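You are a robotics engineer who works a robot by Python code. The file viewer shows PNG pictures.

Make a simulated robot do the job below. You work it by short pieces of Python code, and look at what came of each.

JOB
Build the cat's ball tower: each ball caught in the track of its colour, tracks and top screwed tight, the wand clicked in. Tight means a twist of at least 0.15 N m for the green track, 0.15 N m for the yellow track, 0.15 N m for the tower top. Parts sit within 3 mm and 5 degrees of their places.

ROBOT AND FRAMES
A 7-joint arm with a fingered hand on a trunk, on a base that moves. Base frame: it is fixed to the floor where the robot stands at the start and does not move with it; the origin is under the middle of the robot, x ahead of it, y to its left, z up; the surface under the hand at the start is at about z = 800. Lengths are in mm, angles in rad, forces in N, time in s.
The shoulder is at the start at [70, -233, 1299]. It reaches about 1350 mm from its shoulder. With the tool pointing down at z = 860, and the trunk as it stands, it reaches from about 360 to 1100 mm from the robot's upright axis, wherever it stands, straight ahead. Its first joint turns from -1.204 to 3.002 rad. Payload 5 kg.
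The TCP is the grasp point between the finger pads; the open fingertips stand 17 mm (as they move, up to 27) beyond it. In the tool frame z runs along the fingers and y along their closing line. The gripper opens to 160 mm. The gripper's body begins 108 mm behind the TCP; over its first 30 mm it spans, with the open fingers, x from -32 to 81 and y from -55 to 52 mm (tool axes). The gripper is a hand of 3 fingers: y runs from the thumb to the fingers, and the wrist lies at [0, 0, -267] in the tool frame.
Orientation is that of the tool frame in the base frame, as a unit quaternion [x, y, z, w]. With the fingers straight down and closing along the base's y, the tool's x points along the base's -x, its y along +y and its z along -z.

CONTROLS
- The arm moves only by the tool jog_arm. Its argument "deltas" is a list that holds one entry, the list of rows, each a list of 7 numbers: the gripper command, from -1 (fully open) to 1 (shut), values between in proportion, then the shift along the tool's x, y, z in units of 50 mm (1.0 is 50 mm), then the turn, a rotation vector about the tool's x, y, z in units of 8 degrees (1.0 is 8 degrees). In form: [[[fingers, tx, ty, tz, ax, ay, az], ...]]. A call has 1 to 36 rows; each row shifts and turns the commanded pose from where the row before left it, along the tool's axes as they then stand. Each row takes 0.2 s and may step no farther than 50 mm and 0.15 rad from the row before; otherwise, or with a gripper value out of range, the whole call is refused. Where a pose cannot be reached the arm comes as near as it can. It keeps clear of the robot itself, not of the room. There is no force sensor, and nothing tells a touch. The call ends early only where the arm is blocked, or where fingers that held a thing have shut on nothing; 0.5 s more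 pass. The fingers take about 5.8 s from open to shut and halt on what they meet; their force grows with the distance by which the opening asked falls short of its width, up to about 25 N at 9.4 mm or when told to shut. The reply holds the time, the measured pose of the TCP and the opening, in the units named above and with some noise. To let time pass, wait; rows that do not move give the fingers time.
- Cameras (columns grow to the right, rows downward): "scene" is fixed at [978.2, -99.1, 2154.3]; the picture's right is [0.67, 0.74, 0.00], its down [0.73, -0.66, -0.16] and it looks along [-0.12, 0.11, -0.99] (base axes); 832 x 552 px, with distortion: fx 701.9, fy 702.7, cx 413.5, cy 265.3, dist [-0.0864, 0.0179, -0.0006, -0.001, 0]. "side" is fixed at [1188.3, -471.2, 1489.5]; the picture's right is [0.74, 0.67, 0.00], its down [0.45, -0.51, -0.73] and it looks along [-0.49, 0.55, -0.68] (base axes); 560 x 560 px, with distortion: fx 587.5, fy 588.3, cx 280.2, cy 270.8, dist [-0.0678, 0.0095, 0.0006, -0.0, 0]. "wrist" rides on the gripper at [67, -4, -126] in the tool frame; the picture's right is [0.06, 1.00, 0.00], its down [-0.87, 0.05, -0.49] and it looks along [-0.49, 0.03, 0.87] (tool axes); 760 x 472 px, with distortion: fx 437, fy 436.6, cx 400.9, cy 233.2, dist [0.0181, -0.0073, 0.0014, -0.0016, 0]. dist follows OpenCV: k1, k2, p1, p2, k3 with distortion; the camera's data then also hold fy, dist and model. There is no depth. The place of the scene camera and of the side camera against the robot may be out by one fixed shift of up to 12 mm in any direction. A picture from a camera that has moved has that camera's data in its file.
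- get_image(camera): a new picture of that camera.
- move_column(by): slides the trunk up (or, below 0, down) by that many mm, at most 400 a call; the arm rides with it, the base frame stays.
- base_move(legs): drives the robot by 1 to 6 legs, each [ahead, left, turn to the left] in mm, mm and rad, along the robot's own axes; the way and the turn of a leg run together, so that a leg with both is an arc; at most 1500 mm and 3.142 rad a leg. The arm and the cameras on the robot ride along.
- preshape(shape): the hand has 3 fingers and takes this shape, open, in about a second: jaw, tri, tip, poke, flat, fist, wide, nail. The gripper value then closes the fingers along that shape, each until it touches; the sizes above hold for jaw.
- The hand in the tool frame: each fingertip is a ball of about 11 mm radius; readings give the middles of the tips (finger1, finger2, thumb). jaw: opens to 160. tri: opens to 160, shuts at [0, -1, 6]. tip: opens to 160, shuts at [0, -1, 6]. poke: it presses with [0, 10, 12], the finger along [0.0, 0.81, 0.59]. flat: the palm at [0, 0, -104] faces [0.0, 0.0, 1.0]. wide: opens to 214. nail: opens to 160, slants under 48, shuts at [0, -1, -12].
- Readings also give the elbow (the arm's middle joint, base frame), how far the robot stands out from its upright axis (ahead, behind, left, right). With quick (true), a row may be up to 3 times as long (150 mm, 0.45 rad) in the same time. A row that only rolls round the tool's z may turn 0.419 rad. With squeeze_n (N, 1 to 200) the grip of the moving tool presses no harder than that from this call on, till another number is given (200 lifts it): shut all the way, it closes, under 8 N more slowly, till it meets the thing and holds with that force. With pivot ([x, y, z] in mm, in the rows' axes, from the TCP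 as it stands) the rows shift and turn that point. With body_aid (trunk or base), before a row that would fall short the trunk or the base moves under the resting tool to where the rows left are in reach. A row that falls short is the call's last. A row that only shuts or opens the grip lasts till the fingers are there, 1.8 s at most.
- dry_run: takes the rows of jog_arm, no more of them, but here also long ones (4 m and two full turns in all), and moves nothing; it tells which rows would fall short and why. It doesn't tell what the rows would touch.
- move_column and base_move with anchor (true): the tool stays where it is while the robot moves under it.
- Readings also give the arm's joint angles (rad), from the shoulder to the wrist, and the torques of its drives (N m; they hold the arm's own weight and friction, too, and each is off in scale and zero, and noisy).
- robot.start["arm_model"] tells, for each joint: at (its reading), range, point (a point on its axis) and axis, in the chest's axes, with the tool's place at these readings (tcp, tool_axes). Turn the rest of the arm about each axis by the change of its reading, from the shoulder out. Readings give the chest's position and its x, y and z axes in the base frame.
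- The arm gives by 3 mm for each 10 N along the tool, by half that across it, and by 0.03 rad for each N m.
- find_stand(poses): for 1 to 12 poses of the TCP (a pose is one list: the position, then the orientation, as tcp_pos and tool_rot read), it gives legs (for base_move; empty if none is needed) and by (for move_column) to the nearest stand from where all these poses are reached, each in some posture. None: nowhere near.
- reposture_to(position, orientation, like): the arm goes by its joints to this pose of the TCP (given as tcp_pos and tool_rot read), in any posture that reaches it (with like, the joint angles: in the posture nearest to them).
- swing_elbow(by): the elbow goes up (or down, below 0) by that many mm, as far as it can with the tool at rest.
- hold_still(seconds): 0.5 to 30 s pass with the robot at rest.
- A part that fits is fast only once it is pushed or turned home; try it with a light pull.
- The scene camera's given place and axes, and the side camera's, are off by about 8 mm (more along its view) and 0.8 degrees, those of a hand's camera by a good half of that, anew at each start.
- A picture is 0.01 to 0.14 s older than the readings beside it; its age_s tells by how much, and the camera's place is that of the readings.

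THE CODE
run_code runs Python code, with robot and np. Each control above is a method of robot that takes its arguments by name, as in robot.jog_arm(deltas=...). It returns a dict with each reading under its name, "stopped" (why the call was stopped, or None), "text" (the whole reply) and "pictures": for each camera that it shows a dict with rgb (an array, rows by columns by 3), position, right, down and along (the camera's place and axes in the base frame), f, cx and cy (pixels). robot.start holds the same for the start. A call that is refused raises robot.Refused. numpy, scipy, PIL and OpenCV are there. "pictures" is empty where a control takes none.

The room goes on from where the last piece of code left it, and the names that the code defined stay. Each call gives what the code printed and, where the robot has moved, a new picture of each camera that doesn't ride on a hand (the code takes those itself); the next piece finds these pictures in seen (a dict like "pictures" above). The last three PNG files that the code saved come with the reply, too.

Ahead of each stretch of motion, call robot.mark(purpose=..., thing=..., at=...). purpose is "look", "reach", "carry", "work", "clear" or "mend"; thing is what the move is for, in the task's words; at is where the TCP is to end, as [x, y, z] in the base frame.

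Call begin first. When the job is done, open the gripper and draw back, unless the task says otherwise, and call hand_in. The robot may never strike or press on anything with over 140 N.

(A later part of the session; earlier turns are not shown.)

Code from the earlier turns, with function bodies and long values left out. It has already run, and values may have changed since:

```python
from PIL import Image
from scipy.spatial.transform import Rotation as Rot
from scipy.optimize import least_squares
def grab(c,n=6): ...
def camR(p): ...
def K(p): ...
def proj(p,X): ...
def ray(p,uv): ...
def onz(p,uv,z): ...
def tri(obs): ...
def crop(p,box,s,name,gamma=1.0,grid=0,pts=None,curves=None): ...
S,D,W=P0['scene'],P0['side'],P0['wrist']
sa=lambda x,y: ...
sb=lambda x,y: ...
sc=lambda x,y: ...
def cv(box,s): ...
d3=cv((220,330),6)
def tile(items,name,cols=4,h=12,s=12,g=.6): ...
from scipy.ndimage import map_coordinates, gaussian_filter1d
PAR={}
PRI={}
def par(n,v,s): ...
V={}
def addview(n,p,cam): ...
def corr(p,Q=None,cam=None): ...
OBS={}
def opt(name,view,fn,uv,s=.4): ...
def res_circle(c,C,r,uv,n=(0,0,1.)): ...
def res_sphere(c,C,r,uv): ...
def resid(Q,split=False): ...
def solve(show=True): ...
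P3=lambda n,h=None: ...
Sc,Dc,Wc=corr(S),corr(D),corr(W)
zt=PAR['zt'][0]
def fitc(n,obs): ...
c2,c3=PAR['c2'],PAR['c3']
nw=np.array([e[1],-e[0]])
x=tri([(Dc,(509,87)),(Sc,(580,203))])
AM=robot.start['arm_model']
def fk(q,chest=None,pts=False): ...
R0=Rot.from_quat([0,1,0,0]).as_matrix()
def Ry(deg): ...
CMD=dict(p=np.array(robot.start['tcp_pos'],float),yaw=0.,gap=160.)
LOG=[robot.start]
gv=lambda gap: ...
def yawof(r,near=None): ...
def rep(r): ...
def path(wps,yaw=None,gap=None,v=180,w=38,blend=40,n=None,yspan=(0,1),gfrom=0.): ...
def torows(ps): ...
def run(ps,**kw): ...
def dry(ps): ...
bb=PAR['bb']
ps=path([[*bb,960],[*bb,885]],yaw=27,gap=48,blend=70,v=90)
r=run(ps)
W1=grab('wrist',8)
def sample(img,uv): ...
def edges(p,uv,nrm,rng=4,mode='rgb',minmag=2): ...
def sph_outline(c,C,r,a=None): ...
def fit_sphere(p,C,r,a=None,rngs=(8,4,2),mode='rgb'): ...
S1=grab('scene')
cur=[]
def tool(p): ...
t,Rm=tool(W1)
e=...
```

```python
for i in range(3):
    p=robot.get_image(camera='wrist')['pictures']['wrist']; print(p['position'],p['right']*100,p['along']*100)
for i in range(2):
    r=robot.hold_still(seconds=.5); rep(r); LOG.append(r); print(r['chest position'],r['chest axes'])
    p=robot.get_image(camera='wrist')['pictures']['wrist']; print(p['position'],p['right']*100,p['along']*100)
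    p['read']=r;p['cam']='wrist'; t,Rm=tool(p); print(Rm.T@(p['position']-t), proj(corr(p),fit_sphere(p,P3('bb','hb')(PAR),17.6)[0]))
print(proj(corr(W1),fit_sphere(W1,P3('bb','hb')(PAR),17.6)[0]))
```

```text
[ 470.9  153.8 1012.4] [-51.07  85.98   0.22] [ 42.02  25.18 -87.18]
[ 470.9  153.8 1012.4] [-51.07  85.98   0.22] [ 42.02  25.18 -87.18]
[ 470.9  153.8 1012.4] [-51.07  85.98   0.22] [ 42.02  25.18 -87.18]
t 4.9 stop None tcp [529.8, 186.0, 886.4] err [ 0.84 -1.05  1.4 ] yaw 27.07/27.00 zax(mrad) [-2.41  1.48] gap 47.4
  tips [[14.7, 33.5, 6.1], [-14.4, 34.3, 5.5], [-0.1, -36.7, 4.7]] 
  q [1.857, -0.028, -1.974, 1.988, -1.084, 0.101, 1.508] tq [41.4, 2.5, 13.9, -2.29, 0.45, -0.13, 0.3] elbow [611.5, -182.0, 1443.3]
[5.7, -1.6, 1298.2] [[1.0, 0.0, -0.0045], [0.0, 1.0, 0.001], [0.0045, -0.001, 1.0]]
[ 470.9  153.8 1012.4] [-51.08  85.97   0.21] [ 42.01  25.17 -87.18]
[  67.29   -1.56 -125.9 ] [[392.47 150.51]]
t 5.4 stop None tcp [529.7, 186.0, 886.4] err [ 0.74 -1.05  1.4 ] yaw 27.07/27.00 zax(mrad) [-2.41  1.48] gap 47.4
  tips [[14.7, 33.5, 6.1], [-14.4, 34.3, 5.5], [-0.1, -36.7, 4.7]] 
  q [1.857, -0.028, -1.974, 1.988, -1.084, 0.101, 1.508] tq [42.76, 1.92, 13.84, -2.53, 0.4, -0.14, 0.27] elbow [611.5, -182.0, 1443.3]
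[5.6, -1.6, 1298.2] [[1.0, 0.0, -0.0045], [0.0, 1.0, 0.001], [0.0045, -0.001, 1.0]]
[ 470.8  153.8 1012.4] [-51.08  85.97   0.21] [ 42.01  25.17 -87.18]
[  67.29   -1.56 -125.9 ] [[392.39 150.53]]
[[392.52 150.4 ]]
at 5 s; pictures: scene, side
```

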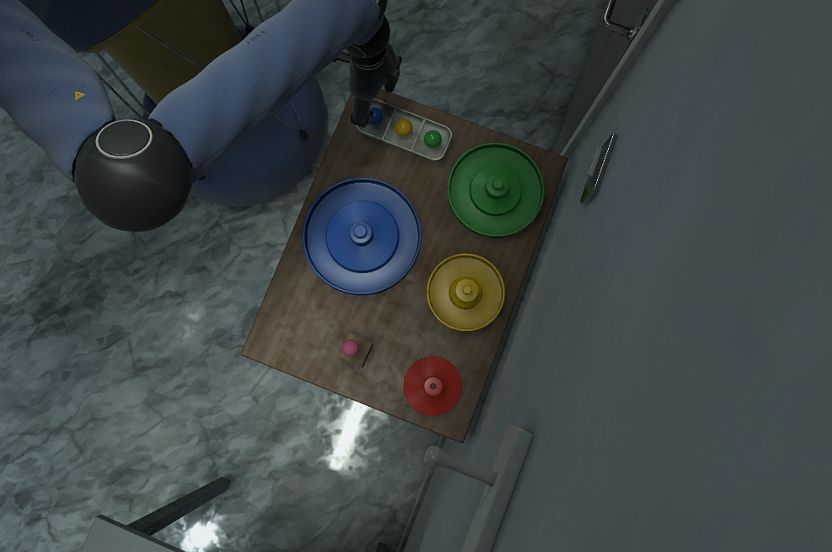

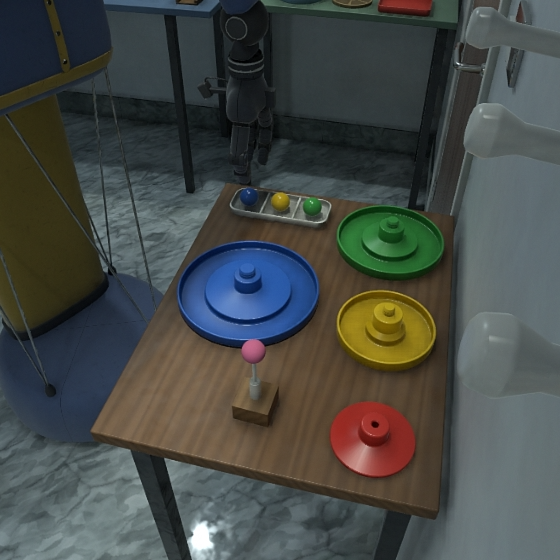

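```python
def tipsB(r): return np.array(r['tcp_pos'])+np.array(r['fingertips'])@Rot.from_quat(r['tool_rot']).as_matrix().T
ims=[]
for p in [W,W1]:
    t,Rm=tool(p); print(Rm.T@camR(p)*100)
    ims.append(crop(p,(60,100,760,330),2,None,.6,40,curves=[sph_outline(p,C,11)[0] for C in tipsB(p['read'])]))
Image.fromarray(np.vstack(ims)).save('a.png')
D1=grab('side');addview('D1',D1,'side')
Image.fromarray(np.hstack([crop(D,(235,50,365,160),6,None,.5,20,curves=[sph_outline(corr(D),C,11)[0][::3] for C in tipsB(LOG[0])]),crop(D1,(200,100,300,210),6,None,.5,20,curves=[sph_outline(corr(D),C,11)[0][::3] for C in tipsB(LOG[-1])])])).save('b.png')
Image.fromarray(np.hstack([crop(S,(350,80,480,190),6,None,.5,20,curves=[sph_outline(corr(S),C,11)[0][::3] for C in tipsB(LOG[0])]),crop(S1,(320,40,420,150),6,None,.5,20,curves=[sph_outline(corr(S),C,11)[0][::3] for C in tipsB(LOG[-1])])])).save('c.png')
```

```text
[[  6.28 -87.02 -48.87]
 [ 99.8    5.42   3.18]
 [ -0.12 -48.97  87.19]]
[[  6.35 -86.94 -49.01]
 [ 99.8    5.54   3.09]
 [  0.03 -49.1   87.11]]
at 5 s; pictures: a.png, b.png, c.png
```

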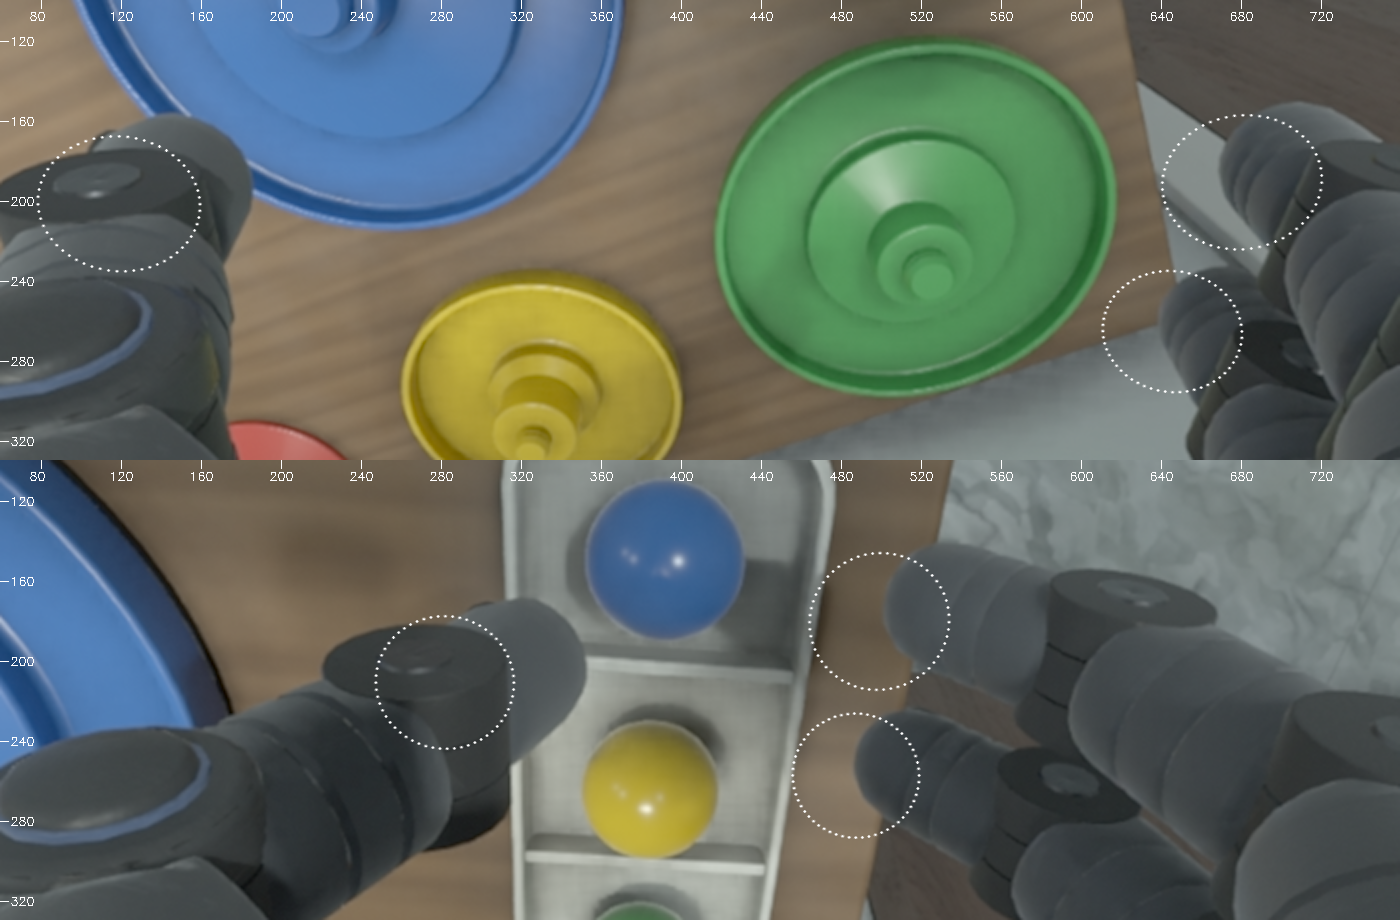

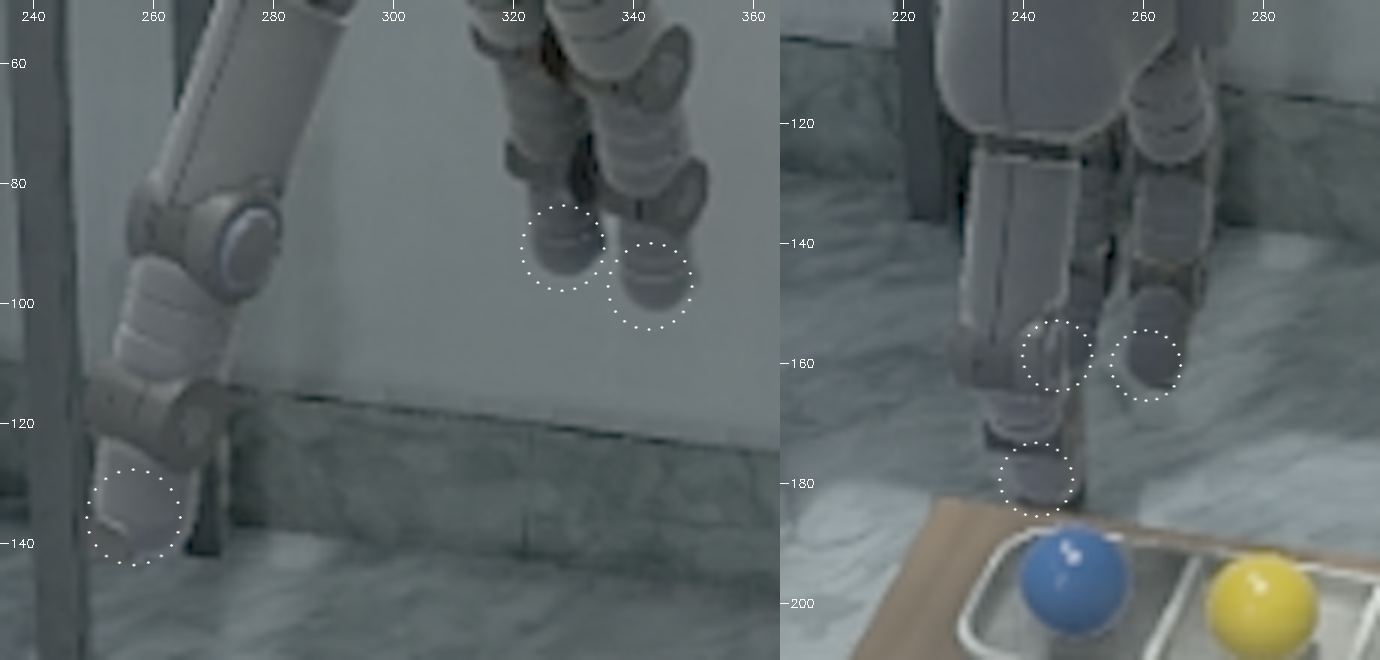

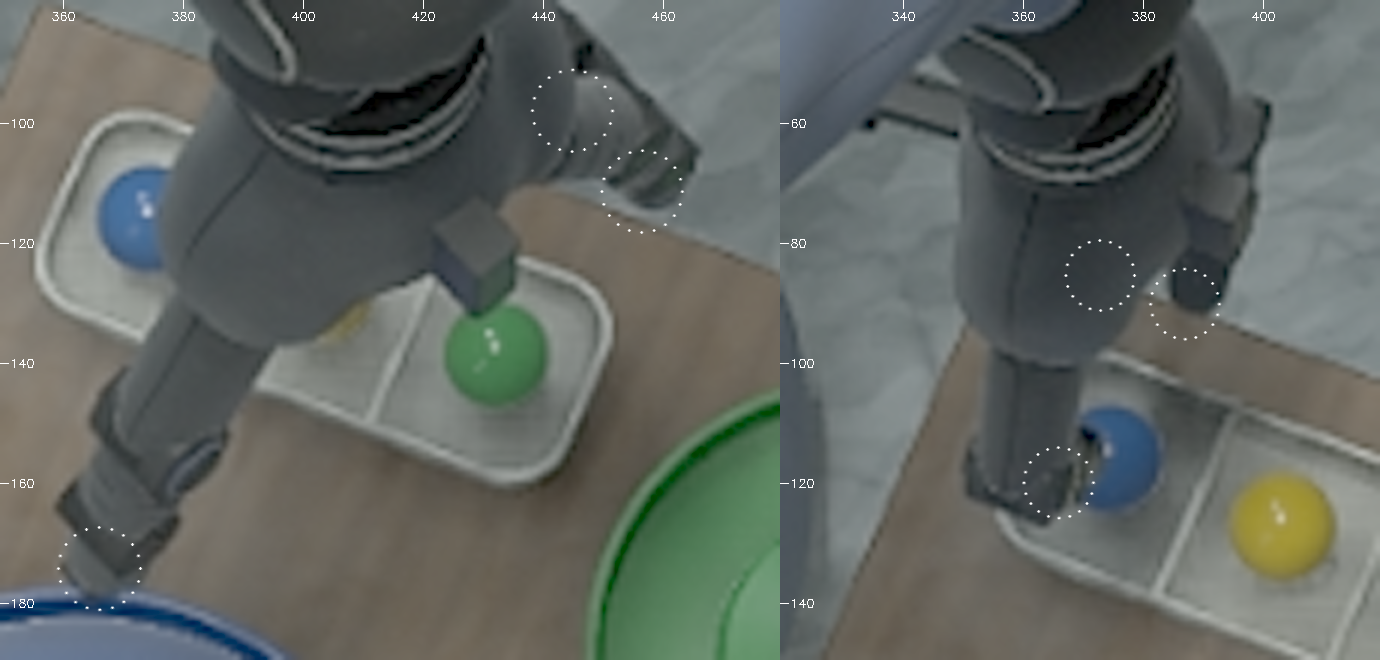

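```python
for p in [W,W1]:
    r=p['read']; pos,Rt=fk(r['joint angles'],(r['chest position'],r['chest axes']))
    print(pos-r['tcp_pos'],Rt.T@(p['position']-pos))
Image.fromarray(np.vstack([np.hstack([crop(W,(100,140,220,240),5,None,.5,20),crop(W,(620,140,760,240),5,None,.5,20)]),np.hstack([crop(W1,(260,160,380,260),5,None,.5,20),crop(W1,(470,130,610,230),5,None,.5,20)])])).save('a.png')
crop(D1,(180,0,320,220),5,'b.png',.5,20)
crop(D,(220,0,380,160),7,'c.png',.5,20)
```

```text
[-5.62  0.54  4.33] [  61.58   -5.03 -121.73]
[-6.27  2.11  2.48] [  62.28   -6.53 -123.53]
at 5 s; pictures: a.png, b.png, c.png
```

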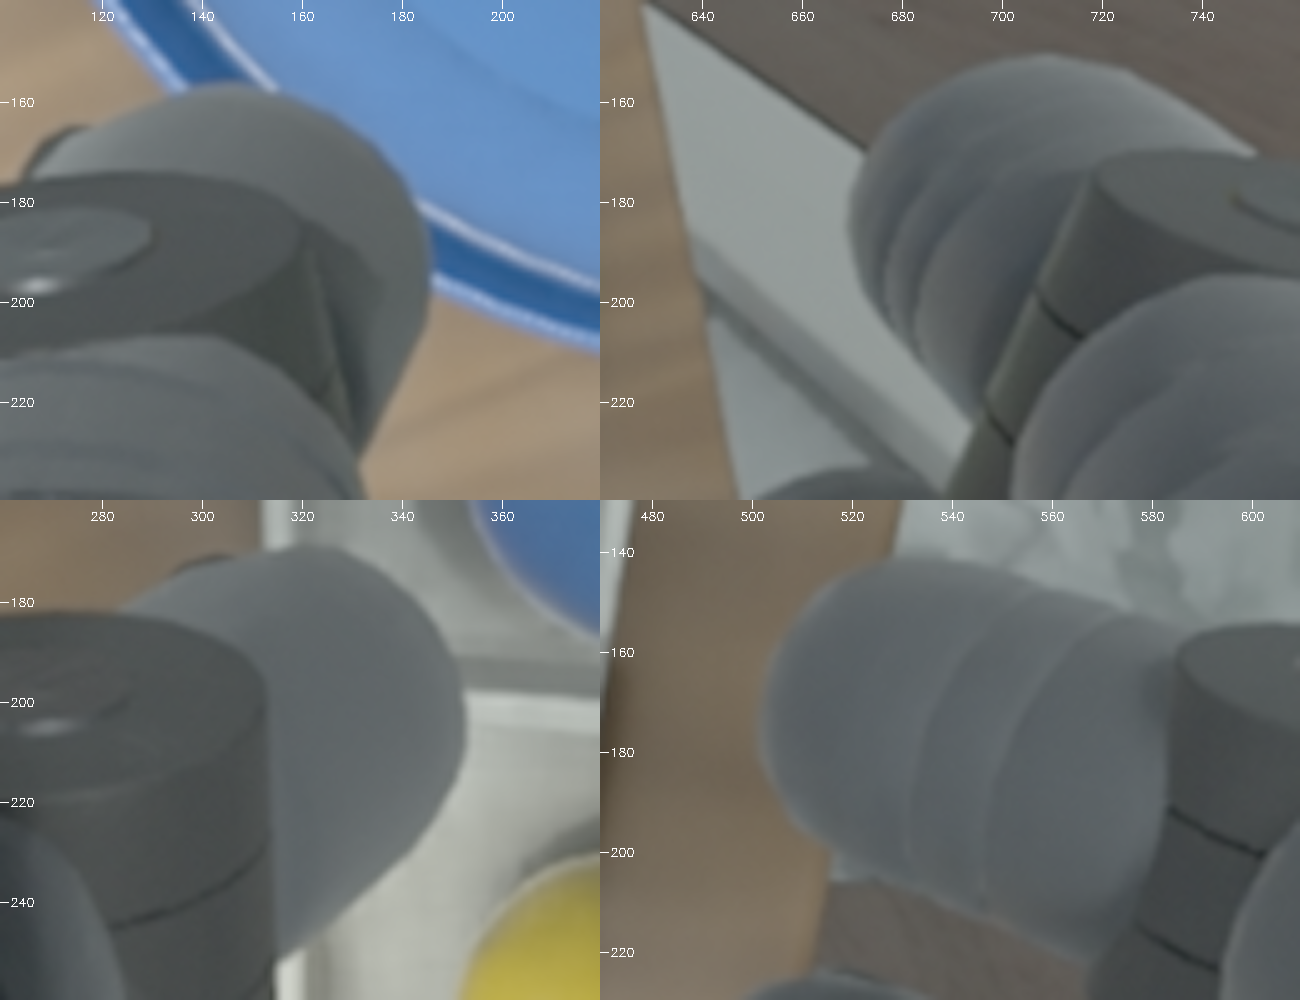

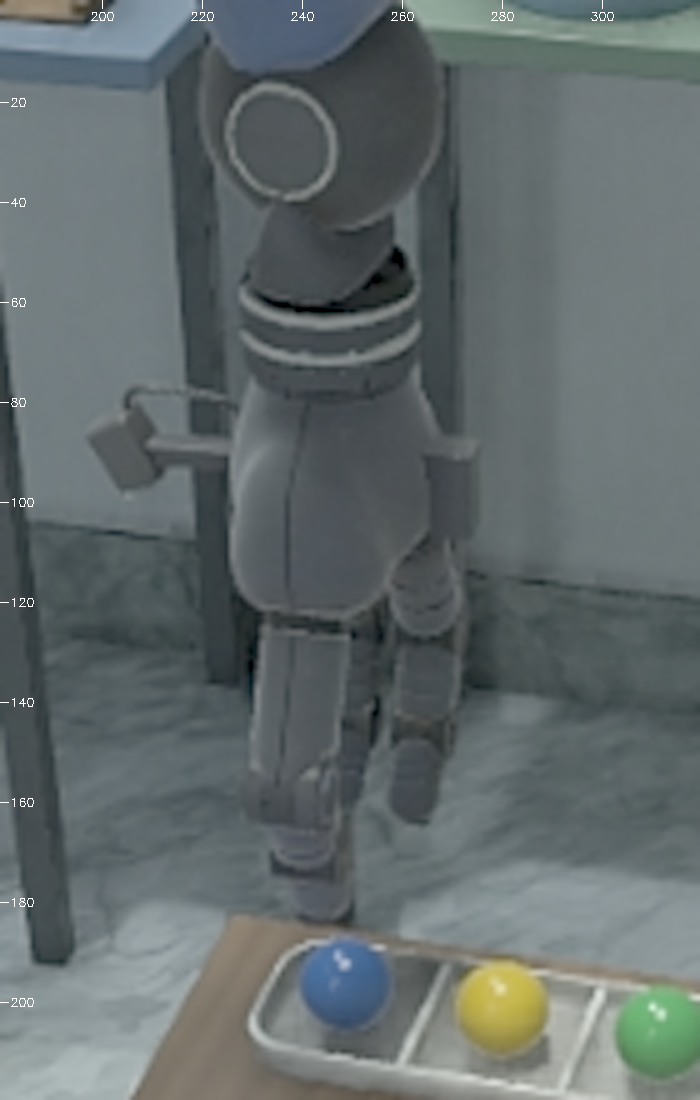

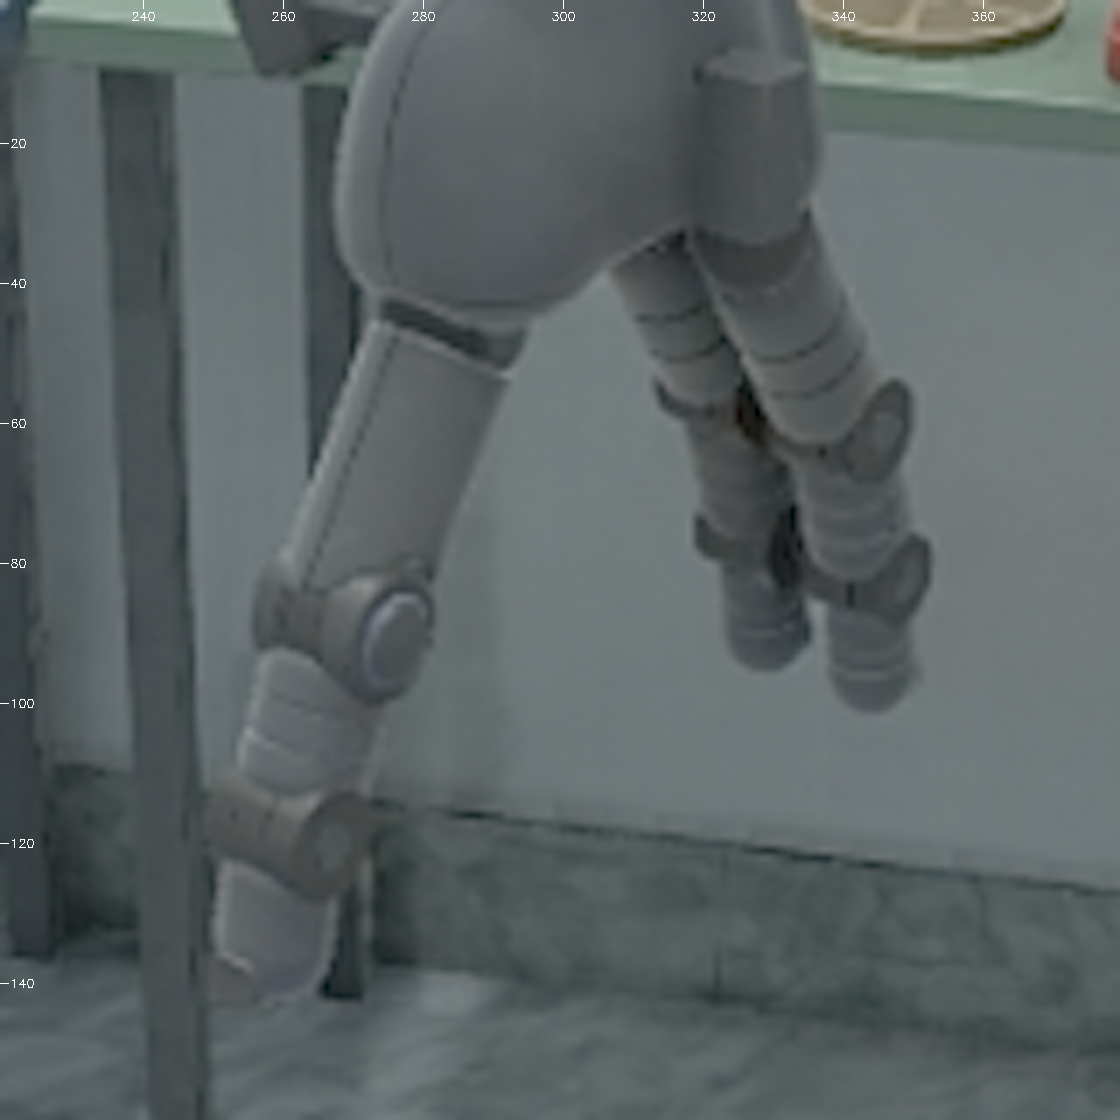

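```python
CT=np.array([67.4,-4,-125.8]); u_,s_,vt_=np.linalg.svd(np.array([[6.3,-87,-48.9],[99.8,5.45,3.15],[-.05,-49,87.15]])); CR=u_@vt_
def toolpose(p,Q=None):
    Q=Q or PAR; t,Rm=tool(p); k='v_'+p.get('name','')
    if k in Q: t=t+Q[k][:3]; Rm=Rot.from_rotvec(Q[k][3:]).as_matrix()@Rm
    return t,Rm
def corr(p,Q=None):
    Q=Q or PAR; c=Q[p['cam']]; q=dict(p)
    if p['cam']=='wrist':
        t,Rm=toolpose(p,Q); pos=t+Rm@(CT+c[:3]); R=Rm@CR@Rot.from_rotvec(c[3:]).as_matrix()
    else:
        R=camR(p); pos=p['position']+R@c[:3]; R=R@Rot.from_rotvec(c[3:]).as_matrix()
    q['position']=pos; q['right'],q['down'],q['along']=R.T
    return q
def addview(n,p,cam):
    p['cam']=cam; p['name']=n; V[n]=p
    if cam=='wrist': par('v_'+n,np.zeros(6),[.8,.8,.8,.002,.002,.002])
addview('W',W,'wrist');addview('W1',W1,'wrist'); par('wrist',np.zeros(6),[5,5,5,.008,.008,.008]); PAR['wrist'][1]=-8
PRI['scene'][1][:]=[9,9,11,.014,.014,.014];PRI['side'][1][:]=[9,9,11,.014,.014,.014]
par('rt',[9.5,9.5,11],1.)
def tipfn(vn,i):
    def f(Q):
        t,Rm=toolpose(V[vn],Q); return t+Rm@Q['tip%d%s'%(i,vn)],Q['rt'][0 if i<2 else 2]
    return f
for vn in ['W','W1']:
    for i in range(3): par('tip%d%s'%(i,vn),V[vn]['read']['fingertips'][i],.8)
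def px(box,s,pts,off=(0,0)): return np.array([cv(box,s)(x-off[0],y-off[1]) for x,y in pts])
OBS[('t2','W')]=('sph','W',tipfn('W',2),px((100,140),5,[(225,81),(300,97),(370,140),(415,195),(434,265),(425,320)]),1.5)
OBS[('t0','W')]=('sph','W',tipfn('W',0),px((620,140),5,[(1045,54),(960,74),(890,118),(848,210),(868,280)],(600,0)),1.5)
OBS[('t2','W1')]=('sph','W1',tipfn('W1',2),px((260,160),5,[(320,545),(390,573),(440,630),(467,715),(455,785)],(0,500)),1.5)
OBS[('t0','W1')]=('sph','W1',tipfn('W1',0),px((470,130),5,[(910,558),(840,575),(785,630),(757,715),(775,795),(820,842)],(600,500)),1.5)
OBS[('t1','W1')]=('sph','W1',tipfn('W1',1),px((260,60),3.6,[(920,591),(860,610),(820,690),(832,745),(870,785)]),1.5)
OBS[('t0','D')]=('sph','D',tipfn('W',0),px((220,0),7,[(727,637),(740,660),(765,671),(795,660)]),.7)
OBS[('t1','D')]=('sph','D',tipfn('W',1),px((220,0),7,[(831,678),(845,703),(870,713),(900,702)]),.7)
OBS[('t2','D')]=('sph','D',tipfn('W',2),px((220,0),7,[(222,965),(240,993),(272,1005),(310,987)]),.9)
OBS[('t1','D1')]=('sph','D1',tipfn('W1',1),px((180,0),5,[(388,803),(397,819),(415,824),(432,812)]),.7)
OBS[('t1','S1')]=('sph','S1',tipfn('W1',1),px((320,40),6,[(1168,290),(1178,307),(1198,313),(1215,298)],(780,0)),.7)
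OBS[('t2','S')]=('sph','S',tipfn('W',2),px((295,130),5,[(328,222),(338,240),(355,247),(372,238)]),.9)
solve()
```

```text
scene [  2.8   -0.74   7.29  -1.14 -10.64 -19.48] +- [5.23 4.82 5.19 3.72 4.02 4.13]
side [-2.47  8.28  3.21  1.45  7.79  3.75] +- [3.7  3.03 4.08 2.81 3.29 3.58]
wrist [-2.86 -6.46 -0.04 -3.3  -9.72 -4.  ] +- [0.68 0.93 0.87 3.33 4.65 3.34]
v_W [ 0.48 -0.74  0.03 -0.48 -0.65 -0.09] +- [0.69 0.68 0.7  1.9  1.88 1.84]
zt [799.66] +- [1.64]
c1 [441.88 203.88] +- [1.72 1.58]
c2 [847.9  415.61] +- [1.88 2.41]
c3 [1124.11 -112.64] +- [2.59 2.79]
c4 [ 719.93 -325.23] +- [2.55 2.33]
B [699.75   0.63] +- [1.13 1.15]
G [802.96 257.95] +- [1.19 1.37]
Y [915.15  78.45] +- [1.54 1.66]
R [1006.34  -85.85] +- [2.12 2.27]
Wd [ 859.78 -151.3 ] +- [1.88 1.89]
gb [645.68 231.26] +- [0.92 0.99]
bb [534.71 176.13] +- [0.81 0.86]
yb [589.74 203.44] +- [0.81 0.9 ]
hs [58.25] +- [1.39]
hsB [58.02] +- [1.45]
hR [35.55] +- [2.01]
hW [121.78] +- [1.93]
hb [23.36] +- [1.36]
v_W1 [-0.49  0.75  0.08  0.02  0.47  0.45] +- [0.71 0.69 0.71 1.97 1.93 1.87]
rb [17.46] +- [0.09]
rt [ 9.98  9.5  12.06] +- [0.29 1.   0.43]
tip0W [15.18 90.49  7.16] +- [0.54 0.58 0.64]
tip1W [-14.87  90.11   7.42] +- [0.71 0.73 0.68]
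tip2W [  0.17 -91.76   5.21] +- [0.56 0.58 0.68]
tip0W1 [14.97 33.64  6.16] +- [0.5  0.51 0.75]
tip1W1 [-14.71  33.81   5.48] +- [0.52 0.5  0.66]
tip2W1 [ -0.15 -35.95   4.76] +- [0.55 0.53 0.76]
{('c1', 'S'): 0.11, ('c1', 'D'): 0.15, ('c2', 'S'): 0.07, ('c2', 'D'): 0.07, ('c3', 'S'): 0.19, ('c3', 'D'): 0.13, ('c4', 'S'): 0.1, ('c4', 'D'): 0.08, ('B', 'S'): 0.33, ('B', 'D'): 0.06, ('B', 'W'): 0.13, ('G', 'S'): 0.16, ('G', 'D'): 0.18, ('G', 'W'): 0.13, ('Y', 'S'): 0.15, ('Y', 'D'): 0.05, ('Y', 'W'): 0.08, ('R', 'S'): 0.02, ('R', 'D'): 0.01, ('Wd', 'S'): 0.11, ('Wd', 'D'): 0.08, ('gb', 'S'): 0.08, ('gb', 'D'): 0.13, ('gb', 'W'): 0.19, ('bb', 'S'): 0.11, ('bb', 'D'): 0.29, ('yb', 'D'): 0.35, ('bb', 'W1'): 0.51, ('bb', 'S1'): 0.17, ('yb', 'W1'): 0.83, ('yb', 'S1'): 0.32, ('gb', 'W1'): 0.29, ('gb', 'S1'): 0.03, ('t2', 'W'): 0.39, ('t0', 'W'): 0.37, ('t2', 'W1'): 0.34, ('t0', 'W1'): 0.31, ('t1', 'W1'): 0.6, ('t0', 'D'): 0.18, ('t1', 'D'): 0.2, ('t2', 'D'): 0.39, ('t1', 'D1'): 0.4, ('t1', 'S1'): 0.56, ('t2', 'S'): 0.82}
at 5 s; pictures: none, as the robot has not moved
```

```python
def ty(yaw): return Ry(yaw)[:2,1]
g=PAR['bb']-1.4*ty(27)+[-.3,.3]
robot.mark(purpose='reach',thing='blue ball',at=[*map(float,g),831.5])
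ps=path([[*g,858],[*g,831.5]],gap=41,v=70,blend=20)
ps+=[(ps[-1][0],27,0.)]
r=run(ps,squeeze_n=8)
def wview(n,k=5):
    p=grab('wrist',k); p['read']=LOG[-1]; p['cam']='wrist'; p['name']=n; V[n]=p; t,Rm=tool(p)
    print('cam-implied tcp minus reading',p['position']-Rm@CT-t); return p
W2=wview('W2'); crop(W2,(0,0,760,472),1.8,'a.png',.7,40)
D2=grab('side',3); crop(D2,(200,130,340,240),8,'b.png',.6,20)
```

```text
t 8.2 stop None tcp [533.8, 176.1, 831.9] err [-1.25  0.91  0.4 ] yaw 27.07/27.00 zax(mrad) [-2.41  1.48] gap 25.7
  tips [[14.7, 22.5, 5.5], [-14.9, 21.7, 7.5], [0.3, -26.4, 5.0]] 
  q [1.792, -0.028, -2.039, 1.963, -1.052, 0.031, 1.473] tq [43.36, 1.5, 12.95, -1.85, 0.39, -0.13, 0.3] elbow [621.0, -183.6, 1406.4]
cam-implied tcp minus reading [1.79 0.12 1.21]
at 8 s; pictures: scene, side, a.png, b.png
```

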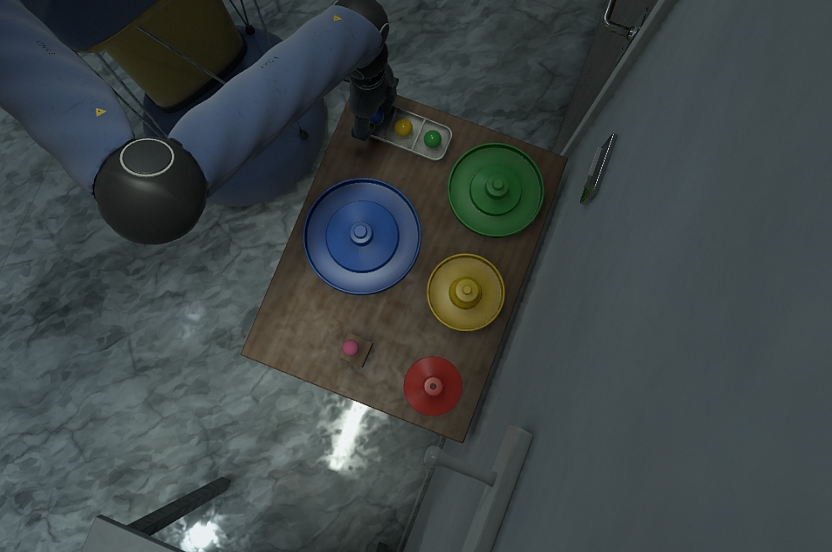

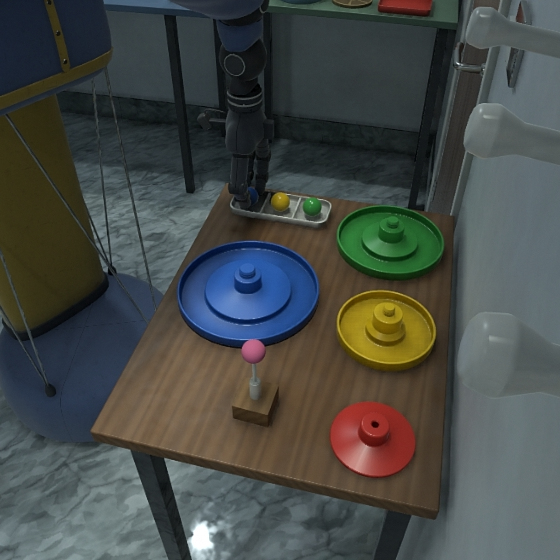

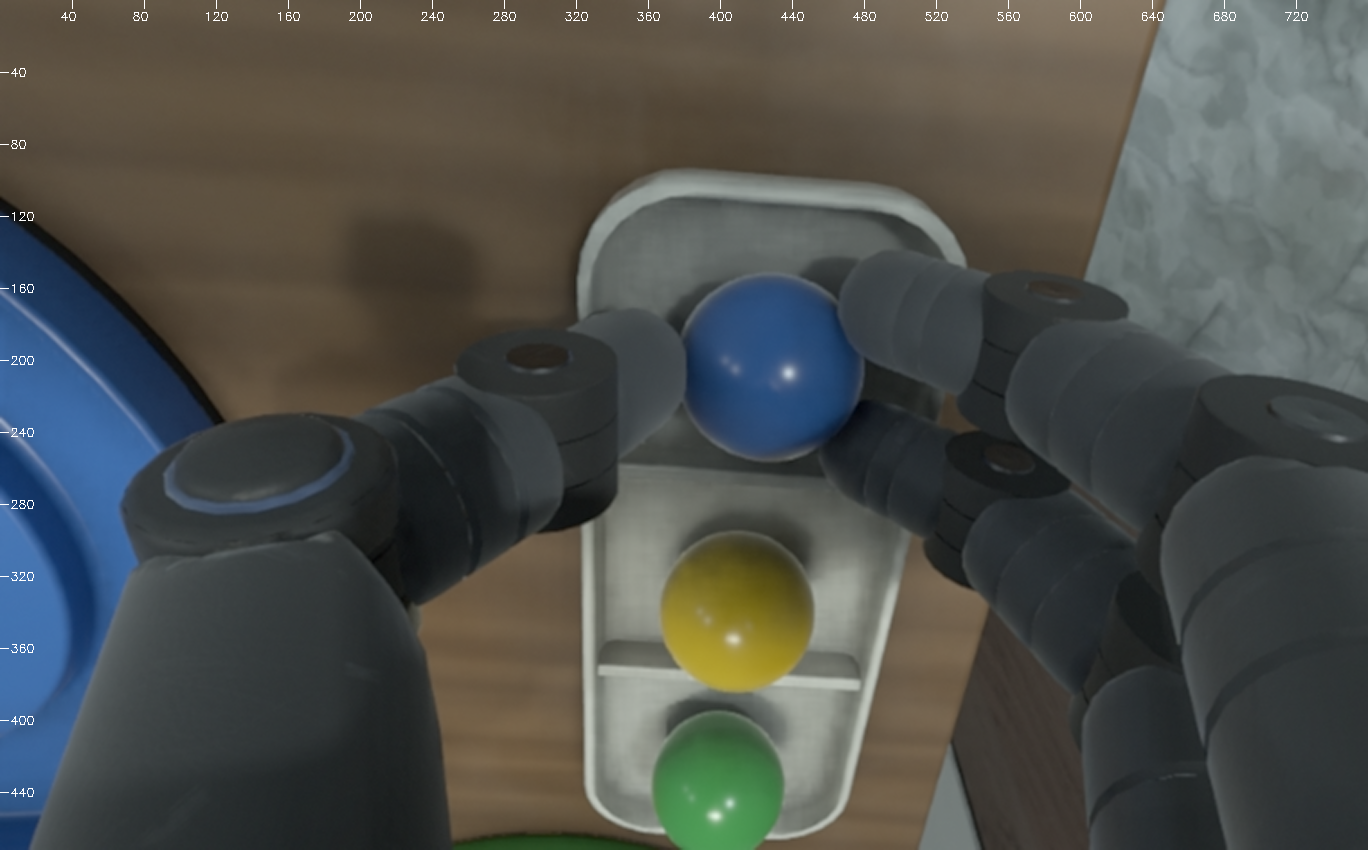

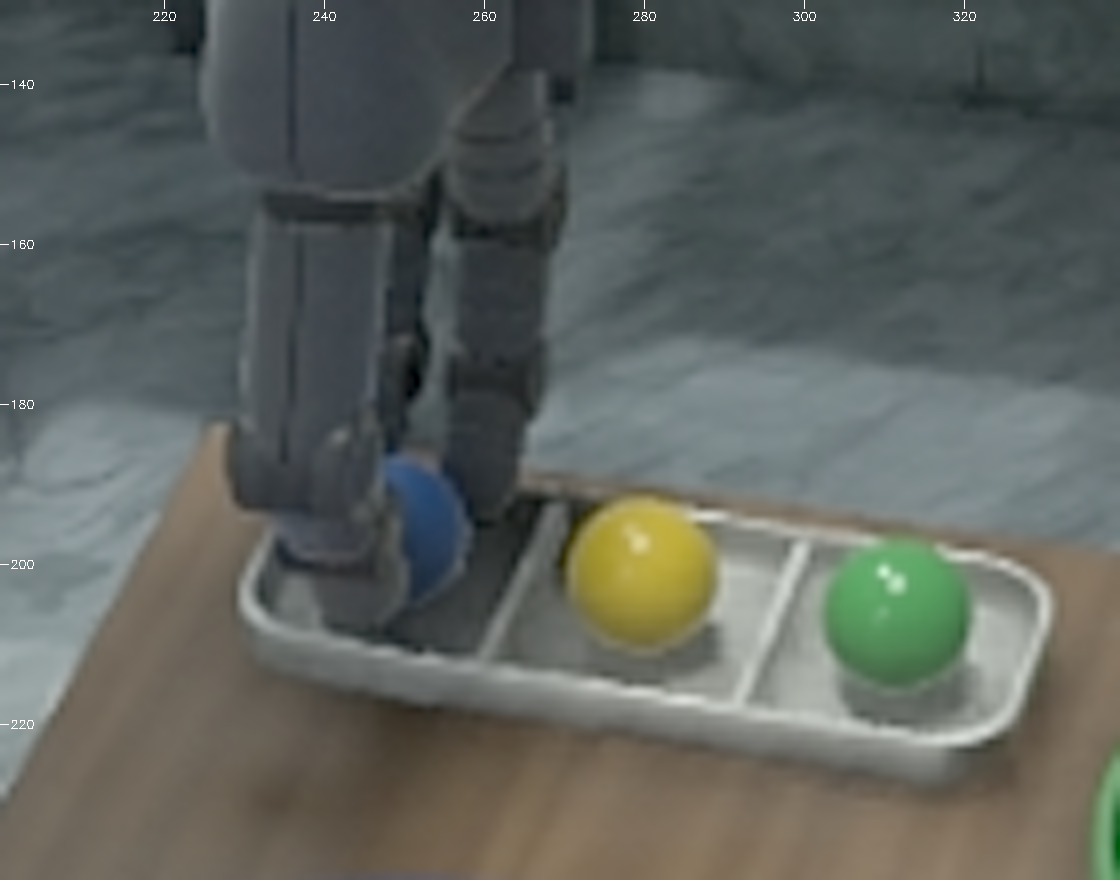

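```python
addview('W2',W2,'wrist')
for n in ['yb','gb']:
    C,e=fit_sphere(W2,P3(n,'hb')(PAR),17.5); OBS[(n,'W2')]=('sph','W2',(lambda n:lambda Q:(P3(n,'hb')(Q),Q['rb'][0]))(n),e,1.5)
solve(False); print({k:PAR[k] for k in ['wrist','v_W2','zt','B','gb','hb']})
def ballin(p):
    t,Rm=toolpose(p); C,e=fit_sphere(p,t+Rm@[0,1.4,9],17.5,a=np.r_[40:150:4,210:320:4],rngs=(10,4,2)); return Rm.T@(C-t),C
print(ballin(W2))
u=lambda a:np.array([np.cos(np.radians(a)),np.sin(np.radians(a))])
g=PAR['B']-90.5*u(37)-1.4*ty(27)
robot.mark(purpose='carry',thing='blue ball',at=[*map(float,g),833.])
ps=path([[*CMD['p'][:2],885],[*g,885],[*g,842]],v=160,blend=35)
r=run(ps)
W3=wview('W3'); crop(W3,(0,0,760,472),1.8,'a.png',.7,40); print(ballin(W3))
D3=grab('side',3); crop(D3,(150,190,330,350),7,'b.png',.6,20)
```

```text
{'wrist': array([-2.68, -6.76, -0.34, -0.  , -0.01, -0.  ]), 'v_W2': array([ 0.86,  0.15,  0.09,  0.  , -0.  , -0.  ]), 'zt': array([799.33]), 'B': array([699.63,   0.39]), 'gb': array([645.2 , 231.34]), 'hb': array([23.2])}
(array([1.67, 0.62, 6.1 ]), array([532.89, 176.06, 825.9 ]))
t 11.2 stop None tcp [626.0, -56.2, 842.8] err [-1.99 -0.88  0.8 ] yaw 27.07/27.00 zax(mrad) [-4.36  1.01] gap 25.8
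  tips [[14.7, 22.5, 5.5], [-14.9, 21.7, 7.5], [0.3, -26.4, 5.0]] 
  q [1.861, 0.382, -2.176, 2.056, -1.014, 0.019, 1.122] tq [45.04, -4.08, 11.66, -0.35, 0.46, -0.33, 0.37] elbow [587.9, -412.5, 1429.3]
cam-implied tcp minus reading [ 0.75  1.46 -0.52]
(array([1.23, 0.85, 7.25]), array([624.49, -56.  , 835.56]))
at 11 s; pictures: scene, side, a.png, b.png
```

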